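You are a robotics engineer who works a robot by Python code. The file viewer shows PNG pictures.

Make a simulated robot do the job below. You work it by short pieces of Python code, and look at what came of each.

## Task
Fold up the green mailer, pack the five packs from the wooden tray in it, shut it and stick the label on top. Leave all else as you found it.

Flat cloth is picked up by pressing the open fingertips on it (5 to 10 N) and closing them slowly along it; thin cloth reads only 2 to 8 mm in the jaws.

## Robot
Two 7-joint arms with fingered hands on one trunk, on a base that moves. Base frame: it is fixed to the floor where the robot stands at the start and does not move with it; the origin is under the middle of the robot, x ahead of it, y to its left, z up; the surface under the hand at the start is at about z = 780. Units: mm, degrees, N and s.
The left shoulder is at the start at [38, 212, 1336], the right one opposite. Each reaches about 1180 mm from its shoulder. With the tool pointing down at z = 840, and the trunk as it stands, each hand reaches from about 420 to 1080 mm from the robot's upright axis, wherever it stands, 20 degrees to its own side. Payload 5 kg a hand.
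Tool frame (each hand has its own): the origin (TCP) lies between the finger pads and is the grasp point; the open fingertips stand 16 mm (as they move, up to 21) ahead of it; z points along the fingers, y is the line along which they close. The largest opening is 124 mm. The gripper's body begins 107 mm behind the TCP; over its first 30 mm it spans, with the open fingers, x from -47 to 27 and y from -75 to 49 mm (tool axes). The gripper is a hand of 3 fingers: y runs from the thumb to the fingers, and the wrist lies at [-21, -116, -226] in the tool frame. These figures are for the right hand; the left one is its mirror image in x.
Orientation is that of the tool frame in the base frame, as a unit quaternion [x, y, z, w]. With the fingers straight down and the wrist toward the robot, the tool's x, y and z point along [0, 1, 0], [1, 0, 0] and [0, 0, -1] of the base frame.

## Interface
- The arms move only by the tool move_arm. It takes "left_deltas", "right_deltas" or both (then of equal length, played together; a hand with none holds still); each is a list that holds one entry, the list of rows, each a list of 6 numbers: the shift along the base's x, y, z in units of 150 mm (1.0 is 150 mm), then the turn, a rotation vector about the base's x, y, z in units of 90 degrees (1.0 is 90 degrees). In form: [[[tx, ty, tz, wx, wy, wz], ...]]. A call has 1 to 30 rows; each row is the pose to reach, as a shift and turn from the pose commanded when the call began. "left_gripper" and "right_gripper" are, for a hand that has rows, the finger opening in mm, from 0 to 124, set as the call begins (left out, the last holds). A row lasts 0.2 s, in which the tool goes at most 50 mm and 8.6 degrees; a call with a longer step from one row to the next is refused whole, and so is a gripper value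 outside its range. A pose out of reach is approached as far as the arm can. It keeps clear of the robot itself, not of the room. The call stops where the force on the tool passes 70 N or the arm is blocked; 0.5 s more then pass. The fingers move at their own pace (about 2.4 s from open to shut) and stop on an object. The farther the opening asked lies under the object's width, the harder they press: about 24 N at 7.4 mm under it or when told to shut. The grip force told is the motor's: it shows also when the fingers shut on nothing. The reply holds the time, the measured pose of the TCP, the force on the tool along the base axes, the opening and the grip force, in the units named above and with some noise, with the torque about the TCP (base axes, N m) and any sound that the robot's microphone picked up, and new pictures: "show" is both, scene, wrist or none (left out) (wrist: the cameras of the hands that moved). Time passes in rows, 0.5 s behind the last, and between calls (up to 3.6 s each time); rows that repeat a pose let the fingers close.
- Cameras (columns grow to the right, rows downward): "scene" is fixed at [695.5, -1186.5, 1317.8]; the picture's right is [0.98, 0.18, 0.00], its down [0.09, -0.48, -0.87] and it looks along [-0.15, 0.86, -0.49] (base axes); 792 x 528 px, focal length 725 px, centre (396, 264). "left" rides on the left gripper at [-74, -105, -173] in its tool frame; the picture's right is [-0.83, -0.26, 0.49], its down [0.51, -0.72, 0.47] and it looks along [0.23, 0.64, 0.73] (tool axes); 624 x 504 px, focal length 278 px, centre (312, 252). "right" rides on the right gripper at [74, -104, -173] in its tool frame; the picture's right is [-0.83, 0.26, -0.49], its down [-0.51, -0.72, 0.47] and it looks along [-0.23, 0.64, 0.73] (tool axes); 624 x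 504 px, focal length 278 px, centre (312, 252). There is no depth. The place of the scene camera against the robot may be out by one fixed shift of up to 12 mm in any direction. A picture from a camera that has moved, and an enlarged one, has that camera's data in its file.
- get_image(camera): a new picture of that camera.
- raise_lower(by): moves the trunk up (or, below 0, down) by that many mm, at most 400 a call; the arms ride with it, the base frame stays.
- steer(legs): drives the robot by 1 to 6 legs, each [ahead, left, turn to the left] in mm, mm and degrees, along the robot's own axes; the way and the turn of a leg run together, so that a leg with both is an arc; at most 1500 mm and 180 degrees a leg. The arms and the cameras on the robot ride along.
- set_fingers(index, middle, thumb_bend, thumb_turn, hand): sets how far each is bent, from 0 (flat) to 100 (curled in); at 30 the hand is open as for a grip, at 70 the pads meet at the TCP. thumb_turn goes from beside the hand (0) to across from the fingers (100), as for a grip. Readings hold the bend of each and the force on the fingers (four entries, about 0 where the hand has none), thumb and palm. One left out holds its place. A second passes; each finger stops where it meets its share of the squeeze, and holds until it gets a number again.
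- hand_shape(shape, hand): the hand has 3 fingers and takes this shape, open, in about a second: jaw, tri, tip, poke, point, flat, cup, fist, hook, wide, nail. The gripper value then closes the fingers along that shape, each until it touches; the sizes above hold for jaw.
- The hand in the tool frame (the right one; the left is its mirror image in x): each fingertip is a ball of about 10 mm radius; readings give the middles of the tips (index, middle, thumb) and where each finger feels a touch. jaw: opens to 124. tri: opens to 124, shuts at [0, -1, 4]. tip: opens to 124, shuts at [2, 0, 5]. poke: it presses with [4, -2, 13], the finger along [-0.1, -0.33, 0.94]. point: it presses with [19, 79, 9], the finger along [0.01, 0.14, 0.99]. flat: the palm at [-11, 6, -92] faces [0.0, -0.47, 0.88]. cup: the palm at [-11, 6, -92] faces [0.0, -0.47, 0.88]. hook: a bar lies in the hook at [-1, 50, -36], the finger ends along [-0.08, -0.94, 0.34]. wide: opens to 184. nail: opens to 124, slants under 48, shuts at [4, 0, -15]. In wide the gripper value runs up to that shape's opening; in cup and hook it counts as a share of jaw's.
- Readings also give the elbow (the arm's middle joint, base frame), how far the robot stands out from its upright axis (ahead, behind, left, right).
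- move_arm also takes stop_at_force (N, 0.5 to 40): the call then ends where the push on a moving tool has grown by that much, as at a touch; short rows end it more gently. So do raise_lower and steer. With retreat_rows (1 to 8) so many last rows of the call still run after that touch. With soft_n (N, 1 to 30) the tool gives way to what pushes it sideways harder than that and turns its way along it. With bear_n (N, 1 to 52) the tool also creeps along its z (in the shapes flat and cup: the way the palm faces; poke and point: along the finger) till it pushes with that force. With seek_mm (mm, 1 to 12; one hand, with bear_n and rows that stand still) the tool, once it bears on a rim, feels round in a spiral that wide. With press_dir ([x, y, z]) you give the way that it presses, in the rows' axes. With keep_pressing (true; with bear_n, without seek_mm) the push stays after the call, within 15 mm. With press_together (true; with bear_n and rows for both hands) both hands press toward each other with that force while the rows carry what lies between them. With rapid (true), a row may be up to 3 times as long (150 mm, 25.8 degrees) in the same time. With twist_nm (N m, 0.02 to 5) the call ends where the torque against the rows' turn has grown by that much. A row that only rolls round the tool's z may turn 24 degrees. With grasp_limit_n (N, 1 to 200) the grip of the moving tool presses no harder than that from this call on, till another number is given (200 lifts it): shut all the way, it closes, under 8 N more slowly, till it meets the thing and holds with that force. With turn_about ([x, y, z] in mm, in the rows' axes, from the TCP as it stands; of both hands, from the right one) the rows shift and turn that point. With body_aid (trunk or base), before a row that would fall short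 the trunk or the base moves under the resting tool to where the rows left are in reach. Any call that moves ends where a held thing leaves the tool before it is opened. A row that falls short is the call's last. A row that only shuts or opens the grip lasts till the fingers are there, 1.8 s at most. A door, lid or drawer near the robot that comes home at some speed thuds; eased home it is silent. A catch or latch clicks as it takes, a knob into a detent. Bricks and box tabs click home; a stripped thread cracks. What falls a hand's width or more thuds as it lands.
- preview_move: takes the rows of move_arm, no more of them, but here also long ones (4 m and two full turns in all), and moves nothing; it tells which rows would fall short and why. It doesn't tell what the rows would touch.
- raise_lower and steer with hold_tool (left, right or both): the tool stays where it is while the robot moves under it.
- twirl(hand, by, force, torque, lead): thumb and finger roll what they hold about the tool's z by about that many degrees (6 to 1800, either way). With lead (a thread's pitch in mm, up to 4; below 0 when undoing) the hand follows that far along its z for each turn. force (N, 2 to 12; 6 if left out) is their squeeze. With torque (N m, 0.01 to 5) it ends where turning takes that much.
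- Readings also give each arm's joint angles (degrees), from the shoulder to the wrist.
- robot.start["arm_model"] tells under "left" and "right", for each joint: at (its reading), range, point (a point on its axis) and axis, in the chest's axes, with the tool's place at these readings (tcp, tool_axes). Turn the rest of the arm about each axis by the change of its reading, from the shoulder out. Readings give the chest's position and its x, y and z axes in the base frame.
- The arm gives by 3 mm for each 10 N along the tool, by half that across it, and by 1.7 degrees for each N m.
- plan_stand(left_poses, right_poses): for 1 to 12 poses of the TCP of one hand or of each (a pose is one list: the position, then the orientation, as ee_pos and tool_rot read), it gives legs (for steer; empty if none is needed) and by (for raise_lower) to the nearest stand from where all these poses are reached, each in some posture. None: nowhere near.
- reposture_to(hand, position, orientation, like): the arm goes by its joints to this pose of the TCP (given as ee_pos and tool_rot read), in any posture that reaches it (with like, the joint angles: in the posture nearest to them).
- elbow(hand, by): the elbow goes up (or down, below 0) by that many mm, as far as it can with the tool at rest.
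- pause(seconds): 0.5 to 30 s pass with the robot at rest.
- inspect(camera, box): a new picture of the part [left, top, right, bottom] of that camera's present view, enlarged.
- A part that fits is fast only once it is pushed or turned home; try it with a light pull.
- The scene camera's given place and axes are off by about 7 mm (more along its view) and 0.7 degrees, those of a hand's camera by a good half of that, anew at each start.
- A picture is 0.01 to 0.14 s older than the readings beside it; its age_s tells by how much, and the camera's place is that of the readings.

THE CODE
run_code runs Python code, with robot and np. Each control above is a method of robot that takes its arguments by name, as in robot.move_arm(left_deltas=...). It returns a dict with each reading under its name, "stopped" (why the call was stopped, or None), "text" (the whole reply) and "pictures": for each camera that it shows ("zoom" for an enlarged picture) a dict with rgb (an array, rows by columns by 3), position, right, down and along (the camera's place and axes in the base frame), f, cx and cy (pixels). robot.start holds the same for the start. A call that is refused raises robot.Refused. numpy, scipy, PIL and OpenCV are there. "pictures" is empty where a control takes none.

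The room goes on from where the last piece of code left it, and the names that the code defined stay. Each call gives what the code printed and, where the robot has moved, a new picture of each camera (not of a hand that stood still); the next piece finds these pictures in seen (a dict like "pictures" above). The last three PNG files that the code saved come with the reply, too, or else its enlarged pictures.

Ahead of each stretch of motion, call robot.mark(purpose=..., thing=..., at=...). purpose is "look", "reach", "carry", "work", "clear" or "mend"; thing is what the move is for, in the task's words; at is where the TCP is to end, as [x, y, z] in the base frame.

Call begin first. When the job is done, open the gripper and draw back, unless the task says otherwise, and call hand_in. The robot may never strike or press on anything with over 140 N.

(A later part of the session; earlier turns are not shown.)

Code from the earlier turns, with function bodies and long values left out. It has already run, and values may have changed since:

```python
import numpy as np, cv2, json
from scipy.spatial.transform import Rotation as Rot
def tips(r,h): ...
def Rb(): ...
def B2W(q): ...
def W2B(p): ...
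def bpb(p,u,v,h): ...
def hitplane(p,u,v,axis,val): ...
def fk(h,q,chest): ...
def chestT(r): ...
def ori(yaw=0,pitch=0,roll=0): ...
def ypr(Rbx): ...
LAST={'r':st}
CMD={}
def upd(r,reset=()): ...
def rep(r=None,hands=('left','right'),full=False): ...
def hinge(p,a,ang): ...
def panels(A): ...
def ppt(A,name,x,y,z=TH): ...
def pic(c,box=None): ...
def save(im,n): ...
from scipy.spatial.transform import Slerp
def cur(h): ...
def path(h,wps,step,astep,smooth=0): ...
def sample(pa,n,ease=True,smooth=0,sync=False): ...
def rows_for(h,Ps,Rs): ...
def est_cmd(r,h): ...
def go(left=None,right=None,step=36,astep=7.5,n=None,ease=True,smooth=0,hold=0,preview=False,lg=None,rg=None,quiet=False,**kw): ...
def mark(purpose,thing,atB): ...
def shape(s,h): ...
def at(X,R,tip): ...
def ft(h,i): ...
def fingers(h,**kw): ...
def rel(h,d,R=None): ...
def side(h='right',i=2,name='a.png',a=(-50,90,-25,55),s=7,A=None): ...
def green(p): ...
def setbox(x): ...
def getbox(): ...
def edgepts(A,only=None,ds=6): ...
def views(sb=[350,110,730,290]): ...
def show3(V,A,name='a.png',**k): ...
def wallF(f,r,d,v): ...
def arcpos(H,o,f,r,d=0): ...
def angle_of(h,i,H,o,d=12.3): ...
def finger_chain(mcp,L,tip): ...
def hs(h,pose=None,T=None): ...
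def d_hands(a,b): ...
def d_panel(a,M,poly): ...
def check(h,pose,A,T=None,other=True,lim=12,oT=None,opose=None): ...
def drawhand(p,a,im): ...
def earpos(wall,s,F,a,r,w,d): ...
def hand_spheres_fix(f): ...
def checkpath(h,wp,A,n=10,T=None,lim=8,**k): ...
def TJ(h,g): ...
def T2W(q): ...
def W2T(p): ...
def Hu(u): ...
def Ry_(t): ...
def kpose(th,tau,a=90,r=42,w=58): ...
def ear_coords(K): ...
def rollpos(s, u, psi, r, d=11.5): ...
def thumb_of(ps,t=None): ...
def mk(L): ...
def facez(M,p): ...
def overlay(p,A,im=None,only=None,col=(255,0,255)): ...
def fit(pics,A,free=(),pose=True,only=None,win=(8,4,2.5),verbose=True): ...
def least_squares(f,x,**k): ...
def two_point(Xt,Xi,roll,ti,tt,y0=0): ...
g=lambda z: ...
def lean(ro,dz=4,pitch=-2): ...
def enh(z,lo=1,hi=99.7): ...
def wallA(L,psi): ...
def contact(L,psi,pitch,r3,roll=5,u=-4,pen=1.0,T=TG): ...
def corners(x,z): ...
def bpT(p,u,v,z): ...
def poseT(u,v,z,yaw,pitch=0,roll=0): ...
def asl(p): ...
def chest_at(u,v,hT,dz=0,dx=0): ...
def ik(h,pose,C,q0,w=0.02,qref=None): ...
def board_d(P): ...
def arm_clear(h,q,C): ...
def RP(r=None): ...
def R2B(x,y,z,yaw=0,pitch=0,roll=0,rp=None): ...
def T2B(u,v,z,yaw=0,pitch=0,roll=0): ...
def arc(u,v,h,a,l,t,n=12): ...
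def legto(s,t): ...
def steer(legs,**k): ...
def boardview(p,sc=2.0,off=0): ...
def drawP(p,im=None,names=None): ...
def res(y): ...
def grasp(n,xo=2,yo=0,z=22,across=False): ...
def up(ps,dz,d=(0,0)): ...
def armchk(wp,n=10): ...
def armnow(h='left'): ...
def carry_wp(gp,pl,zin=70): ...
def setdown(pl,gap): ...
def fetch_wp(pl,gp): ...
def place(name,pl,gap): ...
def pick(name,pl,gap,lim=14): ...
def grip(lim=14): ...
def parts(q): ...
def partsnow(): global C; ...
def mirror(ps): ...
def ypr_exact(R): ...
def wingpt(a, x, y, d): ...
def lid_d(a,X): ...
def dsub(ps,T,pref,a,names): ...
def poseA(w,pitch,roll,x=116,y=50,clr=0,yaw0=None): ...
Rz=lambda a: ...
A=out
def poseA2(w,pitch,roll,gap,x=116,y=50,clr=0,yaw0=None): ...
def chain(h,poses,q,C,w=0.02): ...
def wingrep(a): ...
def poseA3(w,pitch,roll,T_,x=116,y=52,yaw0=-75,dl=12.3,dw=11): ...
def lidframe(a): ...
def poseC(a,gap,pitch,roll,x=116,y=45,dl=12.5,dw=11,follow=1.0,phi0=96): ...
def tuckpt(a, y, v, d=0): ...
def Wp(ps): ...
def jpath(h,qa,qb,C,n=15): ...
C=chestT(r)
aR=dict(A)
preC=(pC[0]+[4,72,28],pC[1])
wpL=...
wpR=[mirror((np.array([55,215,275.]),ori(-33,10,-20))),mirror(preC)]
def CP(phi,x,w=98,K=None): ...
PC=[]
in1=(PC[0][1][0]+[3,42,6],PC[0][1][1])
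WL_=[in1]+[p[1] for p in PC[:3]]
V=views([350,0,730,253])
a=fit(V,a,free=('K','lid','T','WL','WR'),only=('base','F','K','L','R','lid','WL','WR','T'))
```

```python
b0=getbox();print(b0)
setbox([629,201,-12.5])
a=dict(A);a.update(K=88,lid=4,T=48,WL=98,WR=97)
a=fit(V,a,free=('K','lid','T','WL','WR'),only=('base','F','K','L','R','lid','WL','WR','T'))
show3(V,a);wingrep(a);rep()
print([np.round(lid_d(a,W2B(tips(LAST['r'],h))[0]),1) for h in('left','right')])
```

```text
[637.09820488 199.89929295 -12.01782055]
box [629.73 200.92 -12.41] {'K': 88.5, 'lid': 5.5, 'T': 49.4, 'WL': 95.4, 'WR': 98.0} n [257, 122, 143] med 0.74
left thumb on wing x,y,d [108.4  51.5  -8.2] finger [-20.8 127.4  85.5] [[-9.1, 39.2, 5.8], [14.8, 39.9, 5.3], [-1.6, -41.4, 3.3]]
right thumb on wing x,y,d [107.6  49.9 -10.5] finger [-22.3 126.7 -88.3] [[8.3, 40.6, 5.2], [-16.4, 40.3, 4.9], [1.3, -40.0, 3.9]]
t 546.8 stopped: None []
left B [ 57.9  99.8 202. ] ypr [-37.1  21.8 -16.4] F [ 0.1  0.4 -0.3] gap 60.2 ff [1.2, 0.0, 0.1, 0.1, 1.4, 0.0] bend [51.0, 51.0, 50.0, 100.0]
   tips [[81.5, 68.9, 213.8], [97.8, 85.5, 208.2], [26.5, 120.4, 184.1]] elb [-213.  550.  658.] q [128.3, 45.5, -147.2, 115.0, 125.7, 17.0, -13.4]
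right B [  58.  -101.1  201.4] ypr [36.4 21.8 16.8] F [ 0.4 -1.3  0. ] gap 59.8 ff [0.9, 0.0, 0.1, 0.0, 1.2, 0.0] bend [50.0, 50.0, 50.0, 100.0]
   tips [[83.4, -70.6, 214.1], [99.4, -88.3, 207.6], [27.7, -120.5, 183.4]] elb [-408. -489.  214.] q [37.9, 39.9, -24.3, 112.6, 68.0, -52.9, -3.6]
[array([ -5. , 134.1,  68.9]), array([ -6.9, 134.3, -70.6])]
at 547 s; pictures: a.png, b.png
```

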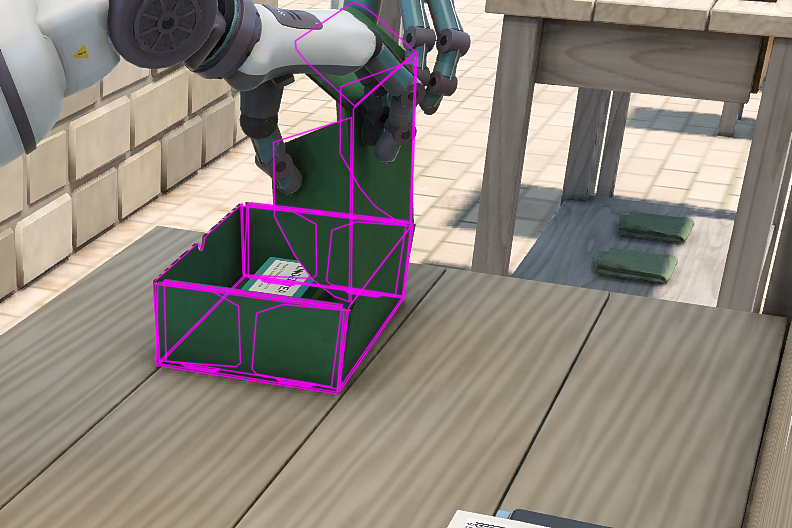

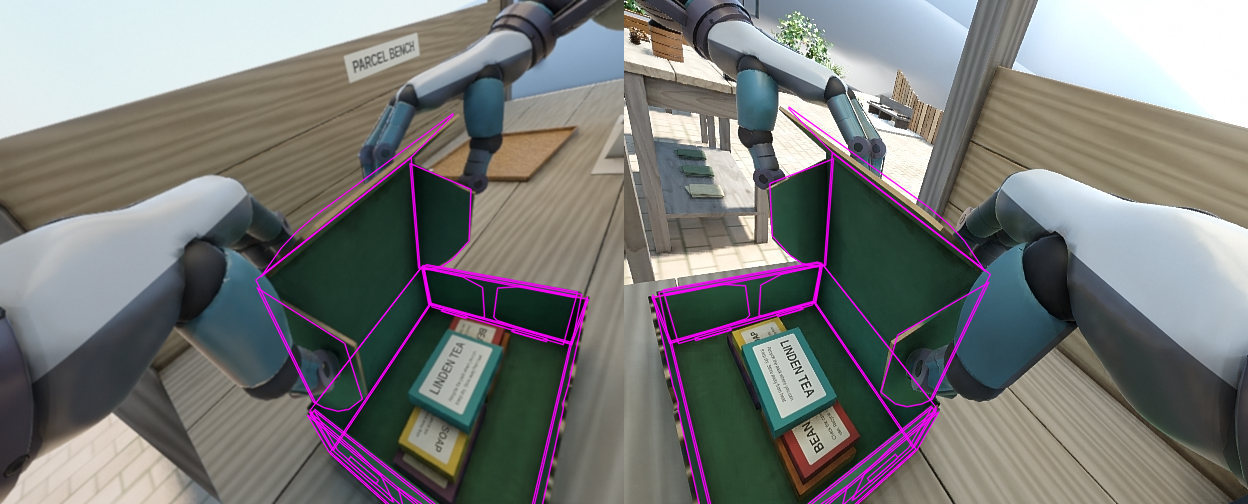

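```python
a.update(T=52,lid=8,WL=98,WR=98)
a=fit(V,a,free=('F','K','lid','T','WL','WR'),only=('base','F','K','L','R','lid','WL','WR','T'),win=(6,3,2))
print([np.round(lid_d(a,W2B(tips(LAST['r'],h))[0]),1) for h in('left','right')])
z_=pic('scene',[410,70,590,190]);save(np.vstack([z_['rgb'],overlay(z_,a)]),'a.png')
z2_=pic('right',[20,90,420,413]);save(np.hstack([z2_['rgb'],overlay(z2_,a)]),'b.png')
```

```text
box [629.23 200.77 -12.31] {'F': 85.8, 'K': 88.0, 'lid': 6.2, 'T': 54.7, 'WL': 95.2, 'WR': 98.3} n [254, 127, 149] med 0.59
[array([ -5.1, 134.1,  69. ]), array([ -6.8, 134.3, -70.5])]
at 547 s; pictures: a.png, b.png
```

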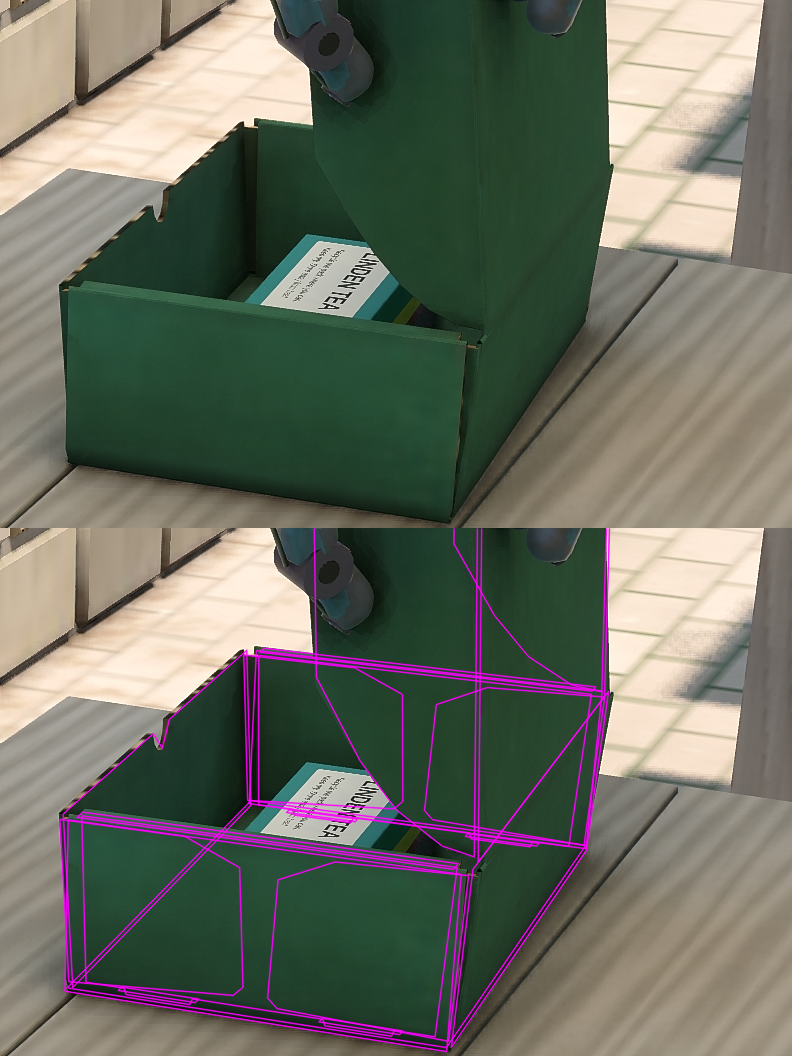

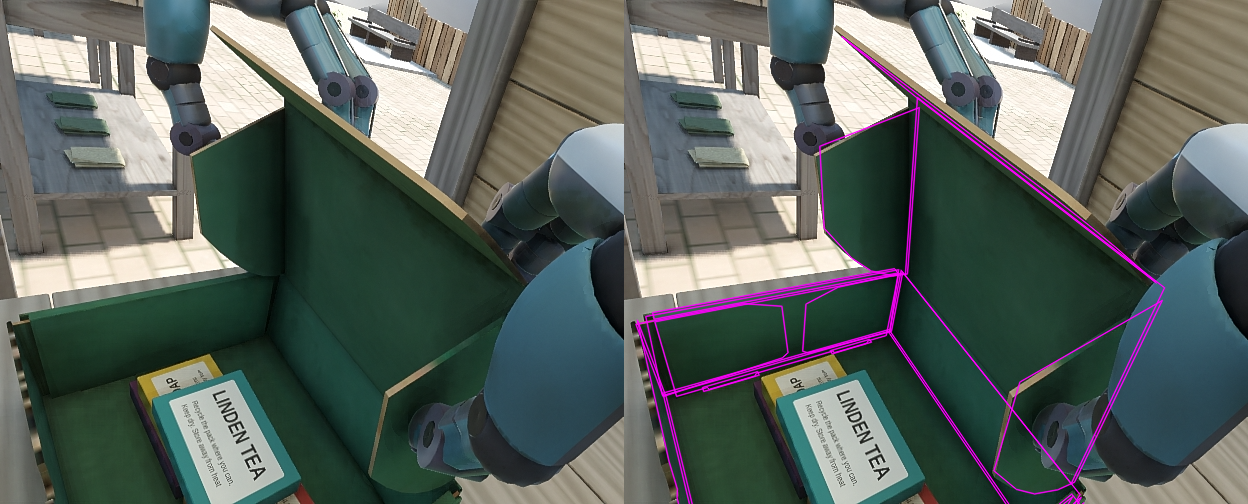

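```python
A.update(K=86,lid=10.5,T=48,F=85.5,WL=98,WR=98)
TLc=np.array([[-8.6,39.8,5.2],[15.5,40,5.2],[-1,-40.8,3.6]]);TRc=TLc*[-1,1,1]
def lidpt(a,x,n,v): return (panels(a)['lid'][0]@np.array([162.5+x,v,1.2+n,1]))[:3]
def poseK(a,spin,xt=124,yt=44,yk=6,T_=TLc):
    # thumb on the wing, index tip on the tuck just past its crease; spin about the line between them
    Pt=wingpt(a,xt,yt,10.6);Pi=tuckpt(a,yk,0,11.2);L_=np.linalg.norm(T_[0]-T_[2])
    dd=L_**2-(Pi[0]-Pt[0])**2-(Pi[2]-Pt[2])**2;Pi[1]=Pt[1]-np.sqrt(dd)
    e=(Pi-Pt)/L_;et=(T_[0]-T_[2])/L_
    Rl_=lidframe(a)[1];ref=Rl_@np.array([0,0,-1.]);ref-=e*(ref@e);ref/=np.linalg.norm(ref)
    zt=np.array([0,0,1.])-et*et[2];zt/=np.linalg.norm(zt)
    R_=np.c_[e,ref,np.cross(e,ref)]@np.c_[et,zt,np.cross(et,zt)].T
    R_=Rot.from_rotvec(e*np.radians(spin)).as_matrix()@R_
    return at(Pt,R_,T_[2])
for xt,yt in((124,44),(128,42)):
  for sp in(-70,-55,-40,-25,-10):
    ps=poseK(A,sp,xt,yt);S,N=hs('left',ps,TLc.tolist());m=np.array([n not in('index3','thumb3') for n in N]);sub=(S[m],[n for n,k in zip(N,m) if k])
    print(xt,sp,np.round(ps[0]),ypr(ps[1]),[(n,)+tuple(d_panel(sub,*panels(A)[n])[:2]) for n in('T','lid','WL')],np.round(ps[0]+TLc@ps[1].T).tolist(),'rot',round(np.degrees(Rot.from_matrix(ps[1]@cur('left')[1].T).magnitude())))
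```

```text
124 -70 [ 57. 106. 225.] [-37.9  41.2 -67.3] [('T', np.float64(9.0), 'middle3'), ('lid', np.float64(7.2), 'middle3'), ('WL', np.float64(15.5), 'thumb2')] [[72.0, 83.0, 256.0], [90.0, 81.0, 239.0], [31.0, 121.0, 198.0]] rot 54
124 -55 [ 56. 107. 226.] [-36.5  42.2 -53.4] [('T', np.float64(10.2), 'middle3'), ('lid', np.float64(9.2), 'middle3'), ('WL', np.float64(15.7), 'thumb2')] [[72.0, 83.0, 256.0], [92.0, 87.0, 241.0], [31.0, 121.0, 198.0]] rot 41
124 -40 [ 55. 108. 227.] [-35.4  43.4 -39.2] [('T', np.float64(10.4), 'middle3'), ('lid', np.float64(9.9), 'middle3'), ('WL', np.float64(14.6), 'thumb2')] [[72.0, 83.0, 256.0], [92.0, 92.0, 245.0], [31.0, 121.0, 198.0]] rot 30
124 -25 [ 54. 108. 228.] [-34.7  44.7 -24.7] [('T', np.float64(9.9), 'middle3'), ('lid', np.float64(9.6), 'middle3'), ('WL', np.float64(12.4), 'thumb2')] [[72.0, 83.0, 256.0], [91.0, 97.0, 249.0], [31.0, 121.0, 198.0]] rot 24
124 -10 [ 53. 108. 229.] [-34.5  46.1  -9.9] [('T', np.float64(9.1), 'middle3'), ('lid', np.float64(9.1), 'middle3'), ('WL', np.float64(9.3), 'thumb2')] [[72.0, 83.0, 256.0], [88.0, 101.0, 253.0], [31.0, 121.0, 198.0]] rot 26
128 -70 [ 58. 102. 227.] [-44.1  37.2 -66.7] [('T', np.float64(8.3), 'middle3'), ('lid', np.float64(6.1), 'middle3'), ('WL', np.float64(13.8), 'thumb2')] [[72.0, 76.0, 256.0], [89.0, 74.0, 238.0], [32.0, 122.0, 202.0]] rot 55
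128 -55 [ 57. 103. 228.] [-42.7  38.1 -52.5] [('T', np.float64(9.9), 'middle3'), ('lid', np.float64(8.8), 'middle3'), ('WL', np.float64(14.3), 'thumb2')] [[72.0, 76.0, 256.0], [91.0, 79.0, 241.0], [32.0, 122.0, 202.0]] rot 42
128 -40 [ 57. 104. 229.] [-41.7  39.3 -38.3] [('T', np.float64(10.7), 'middle3'), ('lid', np.float64(10.2), 'middle3'), ('WL', np.float64(13.6), 'thumb2')] [[72.0, 76.0, 256.0], [92.0, 84.0, 244.0], [32.0, 122.0, 202.0]] rot 30
128 -25 [ 56. 104. 231.] [-41.1  40.7 -23.7] [('T', np.float64(10.8), 'middle3'), ('lid', np.float64(10.5), 'middle3'), ('WL', np.float64(11.9), 'thumb2')] [[72.0, 76.0, 256.0], [92.0, 89.0, 248.0], [32.0, 122.0, 202.0]] rot 21
128 -10 [ 54. 104. 232.] [-41.   42.1  -8.9] [('T', np.float64(10.6), 'middle3'), ('lid', np.float64(10.5), 'middle3'), ('WL', np.float64(9.7), 'thumb2')] [[72.0, 76.0, 256.0], [90.0, 93.0, 253.0], [32.0, 122.0, 202.0]] rot 21
at 547 s; pictures: none, as the robot has not moved
```

```python
mark('mend','lid of the green mailer',cur('left')[0])
r=upd(robot.elbow(hand='left',by=-380));rep(r);print([l for l in r['text'].split('\n') if not l.startswith(('left_','right_','chest'))])
```

```text
t 548.4 stopped: None []
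left B [ 58.5 100.1 201.8] ypr [-37.4  21.6 -16.5] F [1.3 1.4 0.3] gap 59.3 ff [1.0, 0.0, 0.1, 0.1, 1.5, 0.1] bend [50.0, 51.0, 51.0, 100.0]
   tips [[83.6, 69.8, 214.5], [98.4, 85.6, 207.9], [28.5, 121.2, 183.6]] elb [-241.  594.  588.] q [117.5, 53.9, -130.7, 115.1, 161.0, 9.3, -56.3]
right B [  58.4 -101.2  201.3] ypr [36.4 21.9 16.8] F [ 1.5 -1.4  0.4] gap 59.4 ff [1.4, 0.1, 0.0, 0.1, 1.1, 0.0] bend [50.0, 50.0, 51.0, 100.0]
   tips [[83.2, -70.6, 214.0], [99.8, -88.4, 207.6], [28.3, -122.0, 182.6]] elb [-408. -493.  216.] q [38.1, 39.9, -24.2, 112.7, 68.0, -53.0, -3.4]
['time_s: 548.4', 'left hand out of reach, approached as far as the arm can: row 1', 'trunk travel left (down, up): [-520.0, 44.0]', 'robot x, y, heading: [44.4, 350.1, -14.2]', 'stands out: [737.0, 260.0, 677.0, 603.0]']
at 548 s; pictures: scene
```

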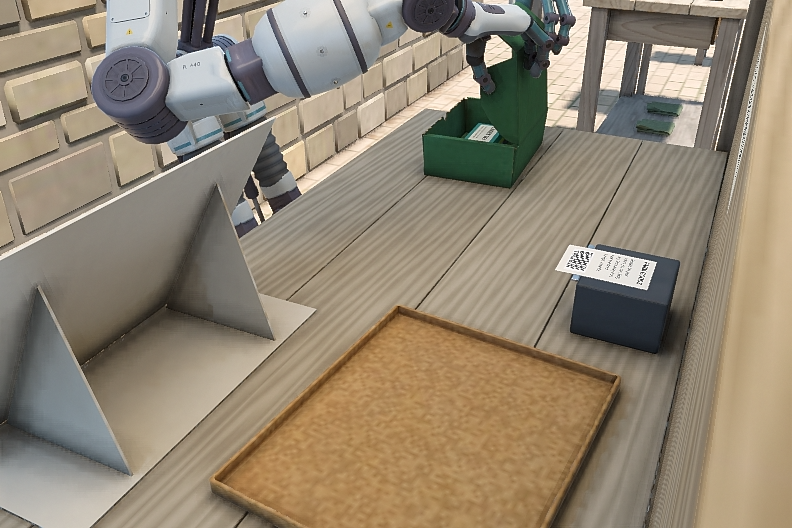

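```python
V=views([350,0,730,253]);a=dict(A)
a=fit(V,a,free=('K','lid','WL','WR'),only=('base','F','K','L','R','lid','WL','WR','T'),win=(6,3,2))
r=LAST['r'];C=chestT(r);qL=np.array(r['left_joint angles'])
aX=dict(A);aX.update(K=85,lid=1.5,WL=76,WR=76)
R1=poseC(aX,60,15,-22,x=114,y=46,dl=14,follow=0.7,phi0=94)[0]
a2=dict(aX);a2.update(WL=98,WR=98);R1b=poseC(a2,60,15,-22,x=114,y=46,dl=14,follow=0.7,phi0=94)[0];R1b=(R1b[0]+[0,16,0],R1b[1])
for nm,R_1 in(('R1',R1),('R1b',R1b)):
    print(nm,np.round(R_1[0]),ypr(R_1[1]))
    for q0 in(qL,np.array([115,54,-125,110,120,-12,-10.]),np.array([100,58,-105,108,110,-20,-5.])):
        qb,e=ik('left',Wp(R_1),C,q0);P_,dev,Wr,El=jpath('left',qL,qb,C)
        print('  ',np.round(qb),round(e,1),'dev',round(dev,1),np.round(P_[[3,7,11]]).tolist(),np.round(El[-1]))
```

```text
box [627.32 200.48 -12.27] {'K': 84.8, 'lid': 11.8, 'WL': 96.7, 'WR': 97.2} n [260, 137, 151] med 0.69
R1 [ 87. 117. 207.] [-36.1  12.1 -24.2]
   [ 123.   49. -135.  106.  161.   -6.  -43.] 0.0 dev 2.4 [[66.0, 102.0, 201.0], [73.0, 107.0, 202.0], [81.0, 112.0, 204.0]] [-218.  572.  622.]
   [ 116.   53. -125.  106.  121.   -9.   -7.] 0.0 dev 12.2 [[65.0, 96.0, 208.0], [71.0, 98.0, 212.0], [79.0, 106.0, 211.0]] [-231.  590.  585.]
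   [ 104.   57. -109.  106.  103.  -17.    6.] 0.0 dev 25.1 [[61.0, 86.0, 214.0], [62.0, 84.0, 220.0], [72.0, 97.0, 215.0]] [-250.  606.  530.]
R1b [ 84. 119. 207.] [-30.2  11.9 -23.9]
   [ 126.   48. -140.  110.  161.    2.  -38.] 0.0 dev 1.8 [[64.0, 102.0, 201.0], [71.0, 107.0, 202.0], [78.0, 113.0, 204.0]] [-218.  567.  642.]
   [ 106.   57. -112.  110.   77.  -15.   35.] 0.1 dev 28.7 [[54.0, 84.0, 216.0], [50.0, 82.0, 220.0], [61.0, 98.0, 213.0]] [-255.  611.  539.]
   [ 96.  59. -99. 110.  77. -21.  31.] 0.0 dev 41.4 [[50.0, 76.0, 218.0], [43.0, 70.0, 224.0], [57.0, 90.0, 215.0]] [-268.  617.  499.]
at 548 s; pictures: 813_zoom.png
```

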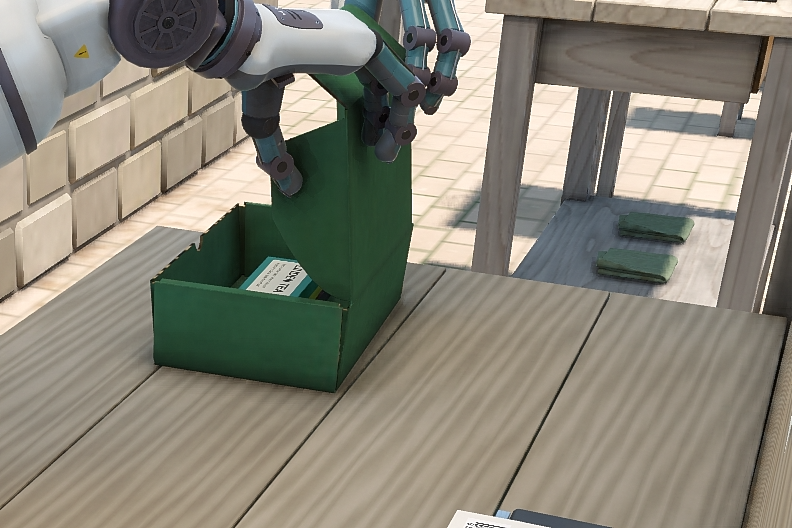

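```python
R1=(np.array([92,126,212.]),ori(-39,11,-24))
print(ik('left',Wp(R1),C,qL))
aX=dict(A);aX.update(K=85,lid=1.5,WL=66,WR=66);print(check('left',R1,aX,other=False))
CMD['left']=est_cmd(LAST['r'],'left');CMD['right']=est_cmd(LAST['r'],'right')
mark('mend','lid of the green mailer',R1[0])
r=go(left=[R1],right=[mirror(R1)],n=5)
if r['left_joint angles'][5]<-3:
    r=upd(robot.elbow(hand='left',by=-380));rep(r);print([l for l in r['text'].split('\n') if not l.startswith(('left_','right_','chest'))])
V=views([350,0,730,253]);a=dict(aX)
a=fit(V,a,free=('K','lid','WL','WR','T'),only=('base','F','K','L','R','lid','WL','WR','T'))
show3(V,a);wingrep(a)
```

```text
(array([ 123.20846311,   49.33304082, -134.82288254,  103.79885366,
        161.        ,  -10.68194697,  -44.19614336]), np.float64(0.00511605956890501))
[('lid', 6.6, 'index3'), ('WL', 2.4, 'thumb3')]
t 550.0 stopped: None []
left B [ 90.1 124.5 211.9] ypr [-39.   11.1 -24.1] F [-0.  -0.4  0.1] gap 59.2 ff [0.0, 0.0, 0.0, 0.1, 0.0, 0.0] bend [51.0, 51.0, 51.0, 100.0]
   tips [[113.9, 92.9, 218.9], [129.3, 107.4, 208.9], [58.3, 147.8, 200.9]] elb [-220.  574.  617.] q [121.0, 49.9, -132.8, 103.5, 156.1, -11.0, -40.1]
right B [  90.2 -126.1  212. ] ypr [39.1 11.  23.8] F [ 0.2 -0.5  0.2] gap 58.4 ff [0.0, 0.0, 0.1, 0.0, 0.2, 0.0] bend [51.0, 50.0, 51.0, 100.0]
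   tips [[114.0, -93.5, 218.0], [130.8, -109.9, 208.8], [59.3, -149.5, 201.1]] elb [-341. -484.  251.] q [48.6, 38.7, -27.5, 100.3, 79.7, -66.3, -5.9]
TEXT: ["left joints allow a turn about the tool's z of: [170.0, -10.0]", "right joints allow a turn about the tool's z of: [170.0, -170.0]"]
t 554.0 stopped: None []
left B [ 91.4 124.5 211.6] ypr [-38.8  11.2 -24.1] F [-0.3  0.   0.4] gap 59.2 ff [0.1, 0.0, 0.0, 0.0, 0.2, 0.0] bend [51.0, 51.0, 51.0, 100.0]
   tips [[115.3, 93.0, 218.6], [130.7, 107.5, 208.7], [59.5, 147.7, 200.5]] elb [-315.  547.  278.] q [50.8, 43.9, -34.4, 103.7, 79.6, -58.3, 1.0]
right B [  90.7 -127.5  212.1] ypr [39.  11.1 23.8] F [-0.3  0.1 -0.3] gap 58.6 ff [0.0, 0.1, 0.1, 0.1, 0.2, 0.0] bend [51.0, 50.0, 51.0, 100.0]
   tips [[114.5, -95.0, 218.2], [131.3, -111.4, 209.0], [58.5, -151.2, 200.9]] elb [-341. -482.  248.] q [48.9, 38.8, -27.4, 100.5, 79.7, -66.4, -5.7]
['time_s: 554.0', 'left hand out of reach, approached as far as the arm can: row 1', 'trunk travel left (down, up): [-520.0, 44.0]', 'robot x, y, heading: [44.4, 350.1, -14.2]', 'stands out: [778.0, 260.0, 626.0, 594.0]']
box [626.35 201.09 -12.28] {'K': 86.4, 'lid': 0.5, 'WL': 61.9, 'WR': 60.9, 'T': 48.2} n [263, 208, 278] med 0.86
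left thumb on wing x,y,d [119.3  45.1 -10.3] finger [-35.7 131.3 107.1] [[-8.5, 39.0, 4.4], [14.8, 39.9, 5.3], [-0.4, -40.8, 3.7]]
right thumb on wing x,y,d [119.6  48.2 -12.7] finger [ -36.4  131.6 -111.8] [[8.8, 39.4, 5.5], [-16.4, 40.3, 4.9], [0.4, -41.4, 3.8]]
at 554 s; pictures: scene, right, left, a.png, b.png
```

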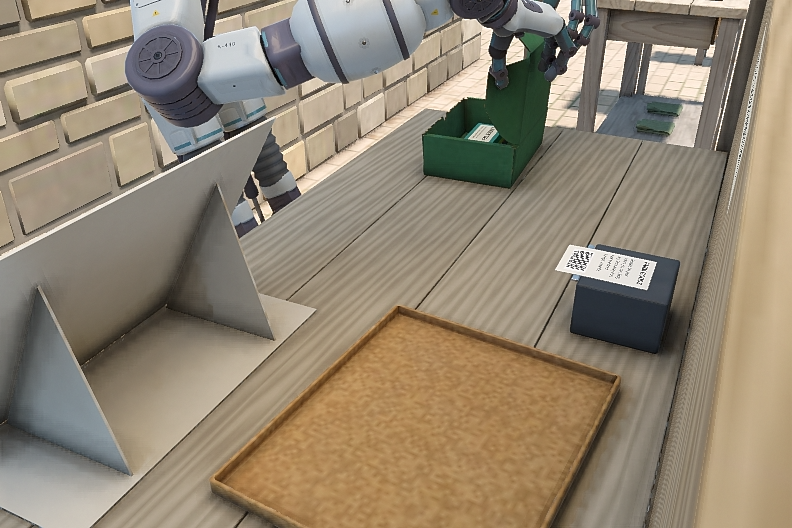

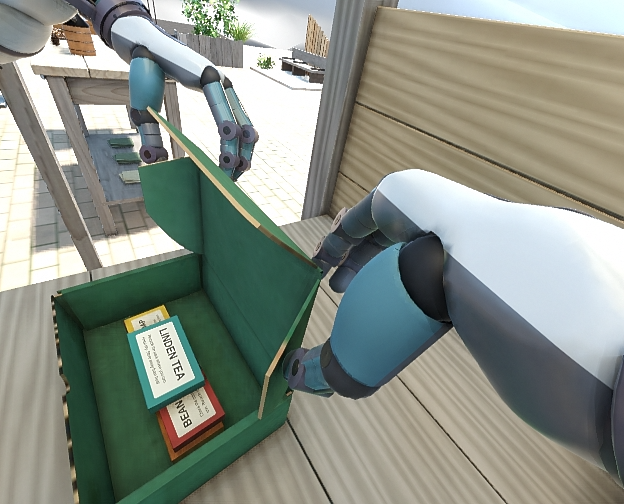

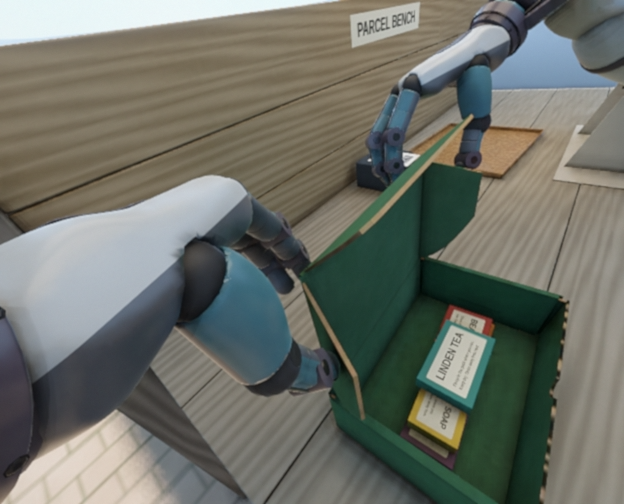

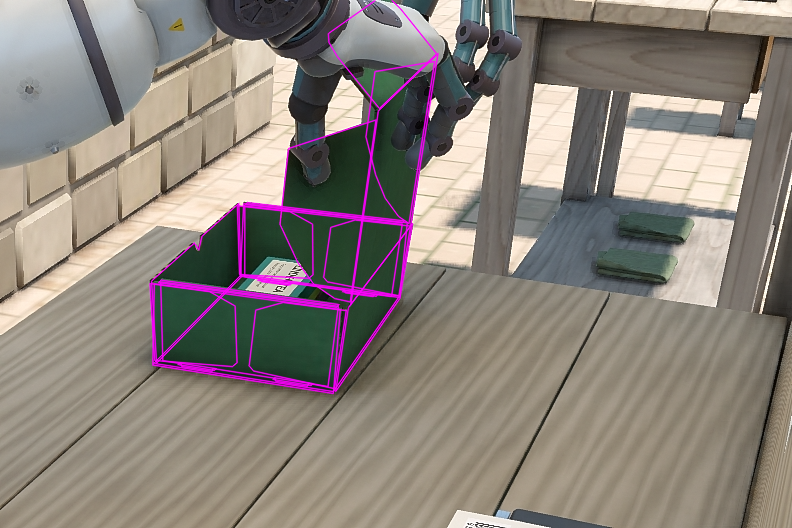

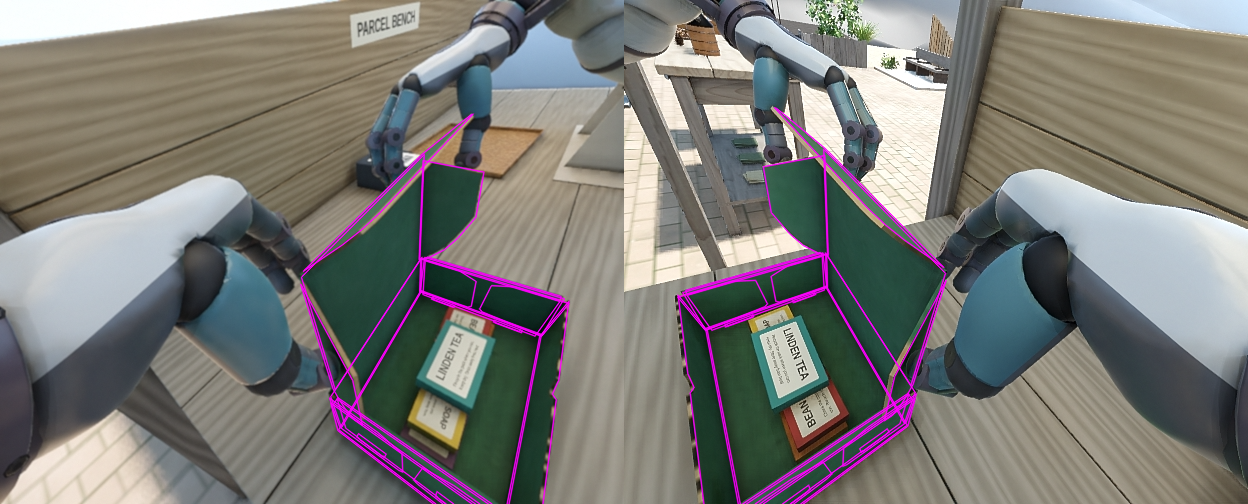

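```python
A.update(K=86,lid=0.9,T=48,WL=62,WR=61)
def profpt(a,s,d=11.2):
    arcL=11.2*np.radians(a['T'])
    if s<=0: return lidpt(a,164.5+s,-d,0)
    if s<arcL: al=s/11.2;return lidpt(a,164.5+d*np.sin(al),-d*np.cos(al),0)
    return tuckpt(a,s-arcL,0,d)
def poseK(a,spin,s,xt=124,yt=44,d=11.2,T_=TLc):
    Pt=wingpt(a,xt,yt,10.6);Pi=profpt(a,s,d);L_=np.linalg.norm(T_[0]-T_[2])
    dd=L_**2-(Pi[0]-Pt[0])**2-(Pi[2]-Pt[2])**2;Pi[1]=Pt[1]-np.sqrt(dd)
    e=(Pi-Pt)/L_;et=(T_[0]-T_[2])/L_
    Rl_=lidframe(a)[1];ref=Rl_@np.array([0,0,-1.]);ref-=e*(ref@e);ref/=np.linalg.norm(ref)
    zt=np.array([0,0,1.])-et*et[2];zt/=np.linalg.norm(zt)
    R_=np.c_[e,ref,np.cross(e,ref)]@np.c_[et,zt,np.cross(et,zt)].T
    R_=Rot.from_rotvec(e*np.radians(spin)).as_matrix()@R_
    return at(Pt,R_,T_[2])
PKk=[]
for phi,w,s,xt,d,sp in[(93,66,14,125,18,-22),(93,97,19,126,12.5,-24),(85,98,18,125,10.2,-28),(76,98,16,124,9.7,-32),(66,98,12,123,10,-36),(56,98,0,121,10.6,-40),(45,98,-19,118,11,-42),(35,98,-38,115,11.2,-42)]:
    a_=dict(A);a_.update(WL=w,WR=w,lid=180-A['K']-phi)
    ps=poseK(a_,sp,s,xt,44,d);PKk.append((phi,ps,a_))
    qs=[ik(h,Wp(p_),C,np.array(LAST['r'][h+'_joint angles'])) for h,p_ in(('left',ps),('right',mirror(ps)))]
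    print(phi,np.round(ps[0]),ypr(ps[1]),check('left',ps,a_,TLc.tolist(),other=False,lim=9),np.round(ps[0]+TLc[0]@ps[1].T),np.round(qs[1][0]),arm_clear('right',qs[1][0],C))
checkpath('left',[PKk[0][1]],A,n=6,lim=7,other=False)
WL_=[p[1] for p in PKk]
_=go(left=WL_,right=[mirror(p) for p in WL_],preview=True,n=26)
```

```text
93 [ 87. 131. 234.] [-31.7  40.  -29.2] [('lid', 8.1, 'index3'), ('T', 6.8, 'index3'), ('WL', -1.1, 'thumb3')] [108. 107. 260.] [ 31.  31.  -9. 105.  92. -50. -29.] (np.float64(178.63404782402924), array([-455., -413.,  163.]))
93 [ 79. 109. 235.] [-31.4  38.1 -30.8] [('lid', 5.7, 'index3'), ('T', 1.3, 'index3'), ('WL', -1.1, 'thumb3')] [100.  84. 259.] [ 31.  32. -12. 107.  90. -49. -25.] (np.float64(189.42974030592146), array([-452., -416.,  167.]))
85 [ 57. 106. 230.] [-38.   43.  -28.5] [('lid', 3.3, 'index3'), ('T', -1.0, 'index3'), ('WL', -1.1, 'thumb3')] [ 74.  80. 257.] [ 29.  29.  -8. 106.  96. -54. -36.] (np.float64(193.925368447783), array([-467., -394.,  149.]))
76 [ 35. 106. 222.] [-43.   49.  -24.1] [('lid', 1.6, 'index3'), ('T', -1.5, 'index3'), ('WL', -1.1, 'thumb3')] [ 48.  81. 251.] [ 25.  25.  -3. 107. 100. -57. -47.] (np.float64(200.8709721925684), array([-495., -369.,  128.]))
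66 [ 14. 107. 209.] [-47.7  55.1 -17.9] [('lid', -0.2, 'index3'), ('T', -1.2, 'index3'), ('WL', -1.1, 'thumb3')] [ 23.  83. 240.] [ 20.  20.   1. 108. 103. -59. -58.] (np.float64(207.31468828999175), array([-529., -336.,  108.]))
56 [ -2. 107. 190.] [-51.3  56.4 -12.8] [('lid', -0.6, 'index3'), ('T', -0.2, 'index3'), ('WL', -1.1, 'thumb3')] [  6.  82. 222.] [ 17.  19.   3. 109. 103. -60. -63.] (np.float64(209.92120466468208), array([-553., -325.,  101.]))
45 [-13. 100. 164.] [-60.6  47.9  -3.5] [('lid', -0.2, 'index3'), ('WL', -1.1, 'thumb3')] [ -6.  70. 190.] [ 18.  28.  -6. 111. 100. -54. -63.] (np.float64(209.1603436189805), array([-548., -394.,  131.]))
35 [-17.  97. 139.] [-61.2  42.3   3.5] [('lid', 0.0, 'index3'), ('WL', -1.1, 'thumb3')] [ -8.  64. 161.] [ 19.  41. -19. 114.  98. -36. -61.] (np.float64(206.20319971154447), array([-542., -477.,  187.]))
0 [ 92. 127. 216.] [('WL', -0.3, 'thumb3')]
1 [ 91. 128. 219.] [('lid', 5.4, 'index3'), ('WL', -0.9, 'thumb3')]
2 [ 90. 128. 223.] [('lid', 3.4, 'index3'), ('T', 4.4, 'index3'), ('WL', -1.6, 'thumb3')]
3 [ 89. 129. 227.] [('lid', 1.9, 'index3'), ('T', 2.0, 'index3'), ('WL', -2.3, 'thumb3')]
4 [ 88. 130. 231.] [('lid', 3.5, 'index3'), ('T', 3.1, 'index3'), ('WL', -3.0, 'thumb3')]
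5 [ 87. 131. 234.] [('T', 6.1, 'index3'), ('WL', -3.8, 'thumb3')]
26 rows: every row is in reach
left fingertips at the last pose, as now bent (base frame): [[632.0, 265.0, 940.0], [654.0, 272.0, 942.0], [623.0, 325.0, 888.0]]
right fingertips at the last pose, as now bent (base frame): [[603.0, 139.0, 940.0], [622.0, 123.0, 942.0], [570.0, 88.0, 887.0]]
at 554 s; pictures: scene
```

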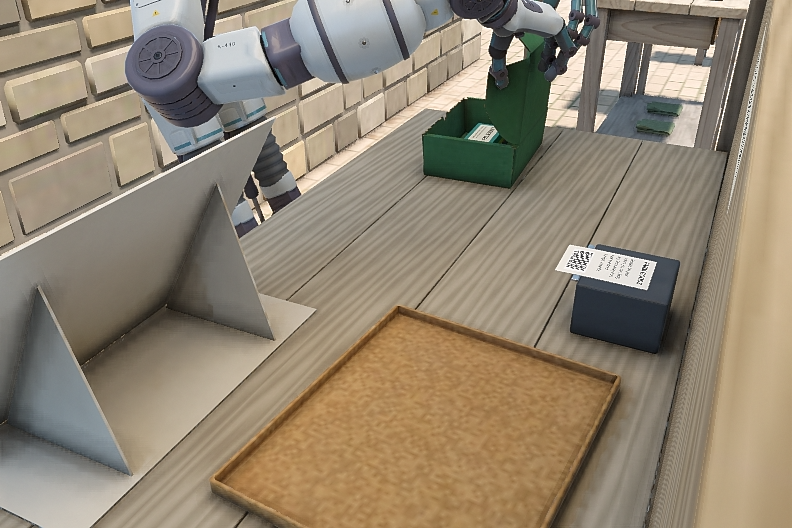

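```python
mark('work','lid of the green mailer',PKk[3][1][0])
m0=((cur('left')[0]+PKk[0][1][0])/2+[4,1,1],Slerp([0,1],Rot.from_matrix([cur('left')[1],PKk[0][1][1]]))(0.5).as_matrix())
WL_=[m0]+[p[1] for p in PKk[:4]]
r=go(left=WL_,right=[mirror(p) for p in WL_],n=15)
V=views([350,0,730,253]);a=dict(PKk[3][2])
a=fit(V,a,free=('K','lid','WL','WR','T'),only=('base','F','K','L','R','lid','WL','WR','T'))
show3(V,a);wingrep(a);print([np.round(lid_d(a,W2B(tips(LAST['r'],h))[0]),1) for h in('left','right')])
```

```text
t 557.4 stopped: None []
left B [ 33.4 105.6 220.8] ypr [-43.4  49.4 -23.9] F [0.4 1.2 1.3] gap 60.1 ff [0.9, 0.1, 0.0, 0.0, 1.5, 0.0] bend [51.0, 51.0, 51.0, 100.0]
   tips [[46.0, 79.9, 250.4], [66.1, 90.4, 244.0], [13.8, 120.3, 188.2]] elb [-451.  507.  175.] q [24.5, 36.3, -14.4, 109.8, 107.8, -39.9, -49.0]
right B [  35.8 -106.6  221.2] ypr [42.9 48.9 23.9] F [ 0.2 -1.1  1.9] gap 60.2 ff [0.5, 0.0, 0.0, 0.0, 1.7, 0.0] bend [51.0, 50.0, 51.0, 100.0]
   tips [[48.6, -80.9, 250.8], [70.2, -92.4, 244.3], [16.4, -122.0, 187.8]] elb [-472. -428.  152.] q [25.1, 30.1, -8.1, 106.7, 104.5, -51.1, -48.5]
TEXT: ["left joints allow a turn about the tool's z of: [160.0, -20.0]", "right joints allow a turn about the tool's z of: [180.0, -150.0]"]
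box [626.2  199.38 -12.6 ] {'K': 87.1, 'lid': 16.2, 'WL': 98.8, 'WR': 100.3, 'T': 49.3} n [316, 178, 135] med 0.73
left thumb on wing x,y,d [123.   46.8 -12.4] finger [-15.9 165.2  92.5] [[-8.8, 39.9, 5.1], [14.8, 39.9, 5.3], [-1.5, -40.6, 3.6]]
right thumb on wing x,y,d [121.7  43.  -11.1] finger [-20.9 164.2 -90.3] [[9.0, 39.9, 4.8], [-16.4, 40.3, 4.9], [0.4, -41.4, 3.8]]
[array([  2.2, 176. ,  81.8]), array([ -1.3, 175.6, -78.9])]
at 557 s; pictures: scene, right, left, a.png, b.png
```

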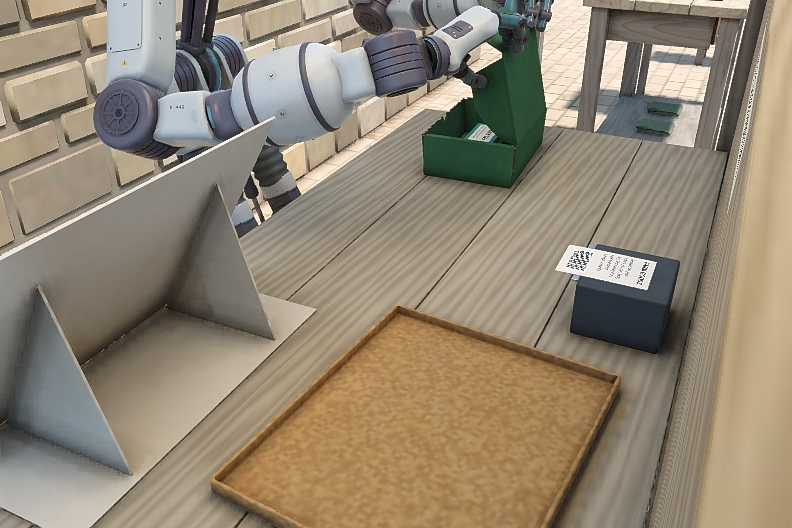

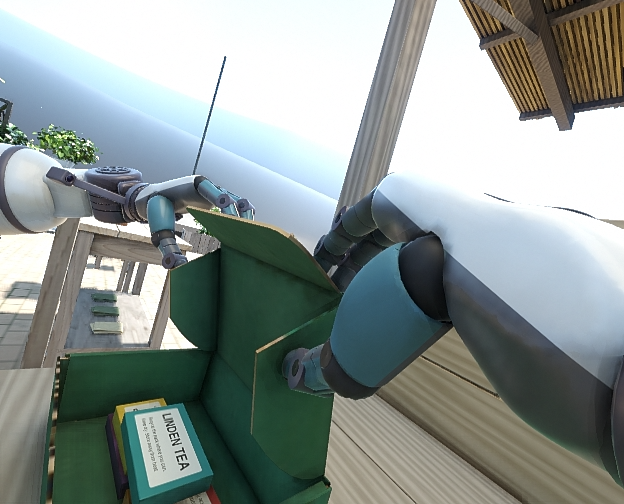

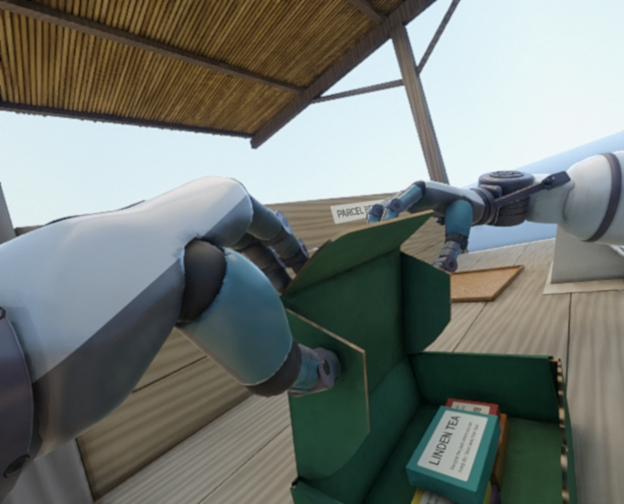

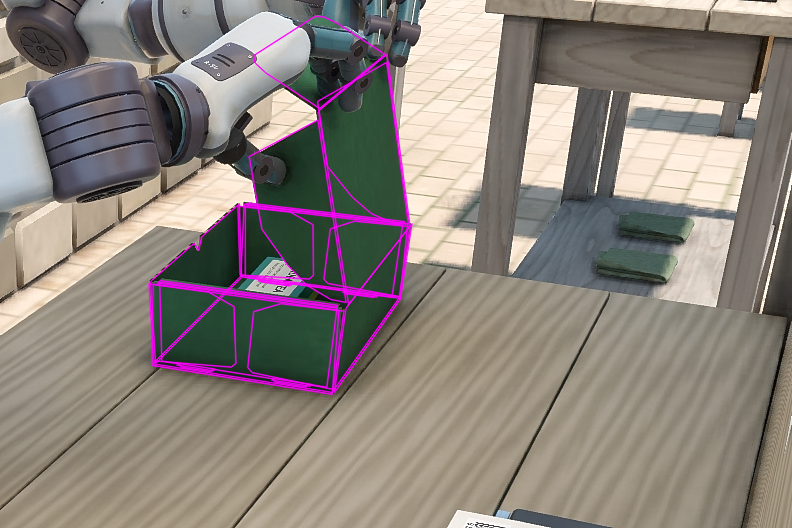

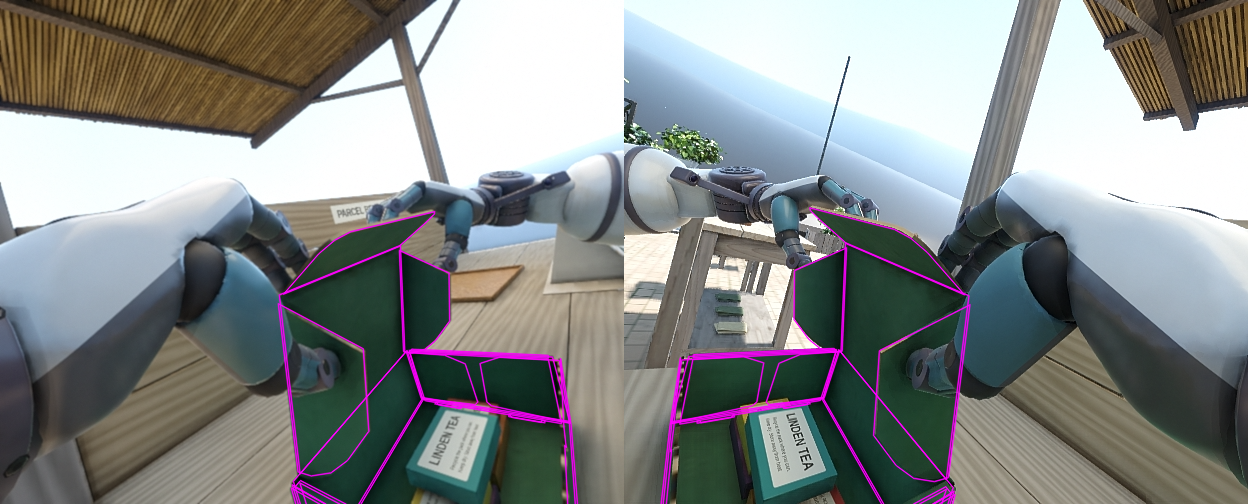

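```python
mark('work','lid of the green mailer',PKk[-1][1][0])
WL_=[p[1] for p in PKk[4:]]
r=go(left=WL_,right=[mirror(p) for p in WL_],n=15,smooth=.2)
V=views([350,0,730,253]);a=dict(PKk[-1][2])
a=fit(V,a,free=('K','lid','WL','WR','T'),only=('base','F','K','L','R','lid','WL','WR','T'))
show3(V,a);wingrep(a);print([np.round(lid_d(a,W2B(tips(LAST['r'],h))[0]),1) for h in('left','right')])
```

```text
t 560.9 stopped: None []
left B [-18.1  98.2 139.5] ypr [-61.4  42.3   3.7] F [-0.3  0.7 -0.2] gap 60.2 ff [0.1, 0.1, 0.1, 0.1, 1.2, 0.0] bend [50.0, 51.0, 51.0, 100.0]
   tips [[-9.6, 65.4, 162.8], [10.7, 77.0, 163.1], [-30.4, 123.2, 109.2]] elb [-510.  523.  173.] q [16.7, 38.8, -18.0, 116.8, 89.5, -33.9, -54.8]
right B [-17.7 -98.5 137.8] ypr [61.4 42.7 -3.8] F [-0.  -0.8  2.2] gap 60.5 ff [1.3, 0.0, 0.0, 0.0, 1.2, 0.0] bend [50.0, 50.0, 50.0, 100.0]
   tips [[-9.1, -65.8, 160.5], [12.3, -78.3, 162.3], [-31.2, -122.9, 108.0]] elb [-544. -438.  142.] q [15.1, 31.4, -9.2, 114.2, 91.3, -46.3, -60.6]
TEXT: ["left joints allow a turn about the tool's z of: [260.0, -60.0]", "right joints allow a turn about the tool's z of: [70.0, -250.0]"]
box [626.19 200.86 -12.3 ] {'K': 86.2, 'lid': 57.9, 'WL': 99.1, 'WR': 93.5, 'T': 48.1} n [240, 242, 254] med 0.74
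left thumb on wing x,y,d [113.4  44.4 -12.1] finger [-21.9 112.1  75.5] [[-8.6, 40.0, 4.4], [14.8, 39.9, 5.3], [0.9, -41.0, 3.8]]
right thumb on wing x,y,d [114.4  47.4 -10.1] finger [-21.8 111.  -79.8] [[8.5, 39.5, 5.1], [-16.4, 40.3, 4.9], [0.3, -40.7, 3.0]]
[array([ -9.6, 128.4,  64. ]), array([ -7.6, 127.2, -67.2])]
at 561 s; pictures: scene, right, left, a.png, b.png
```

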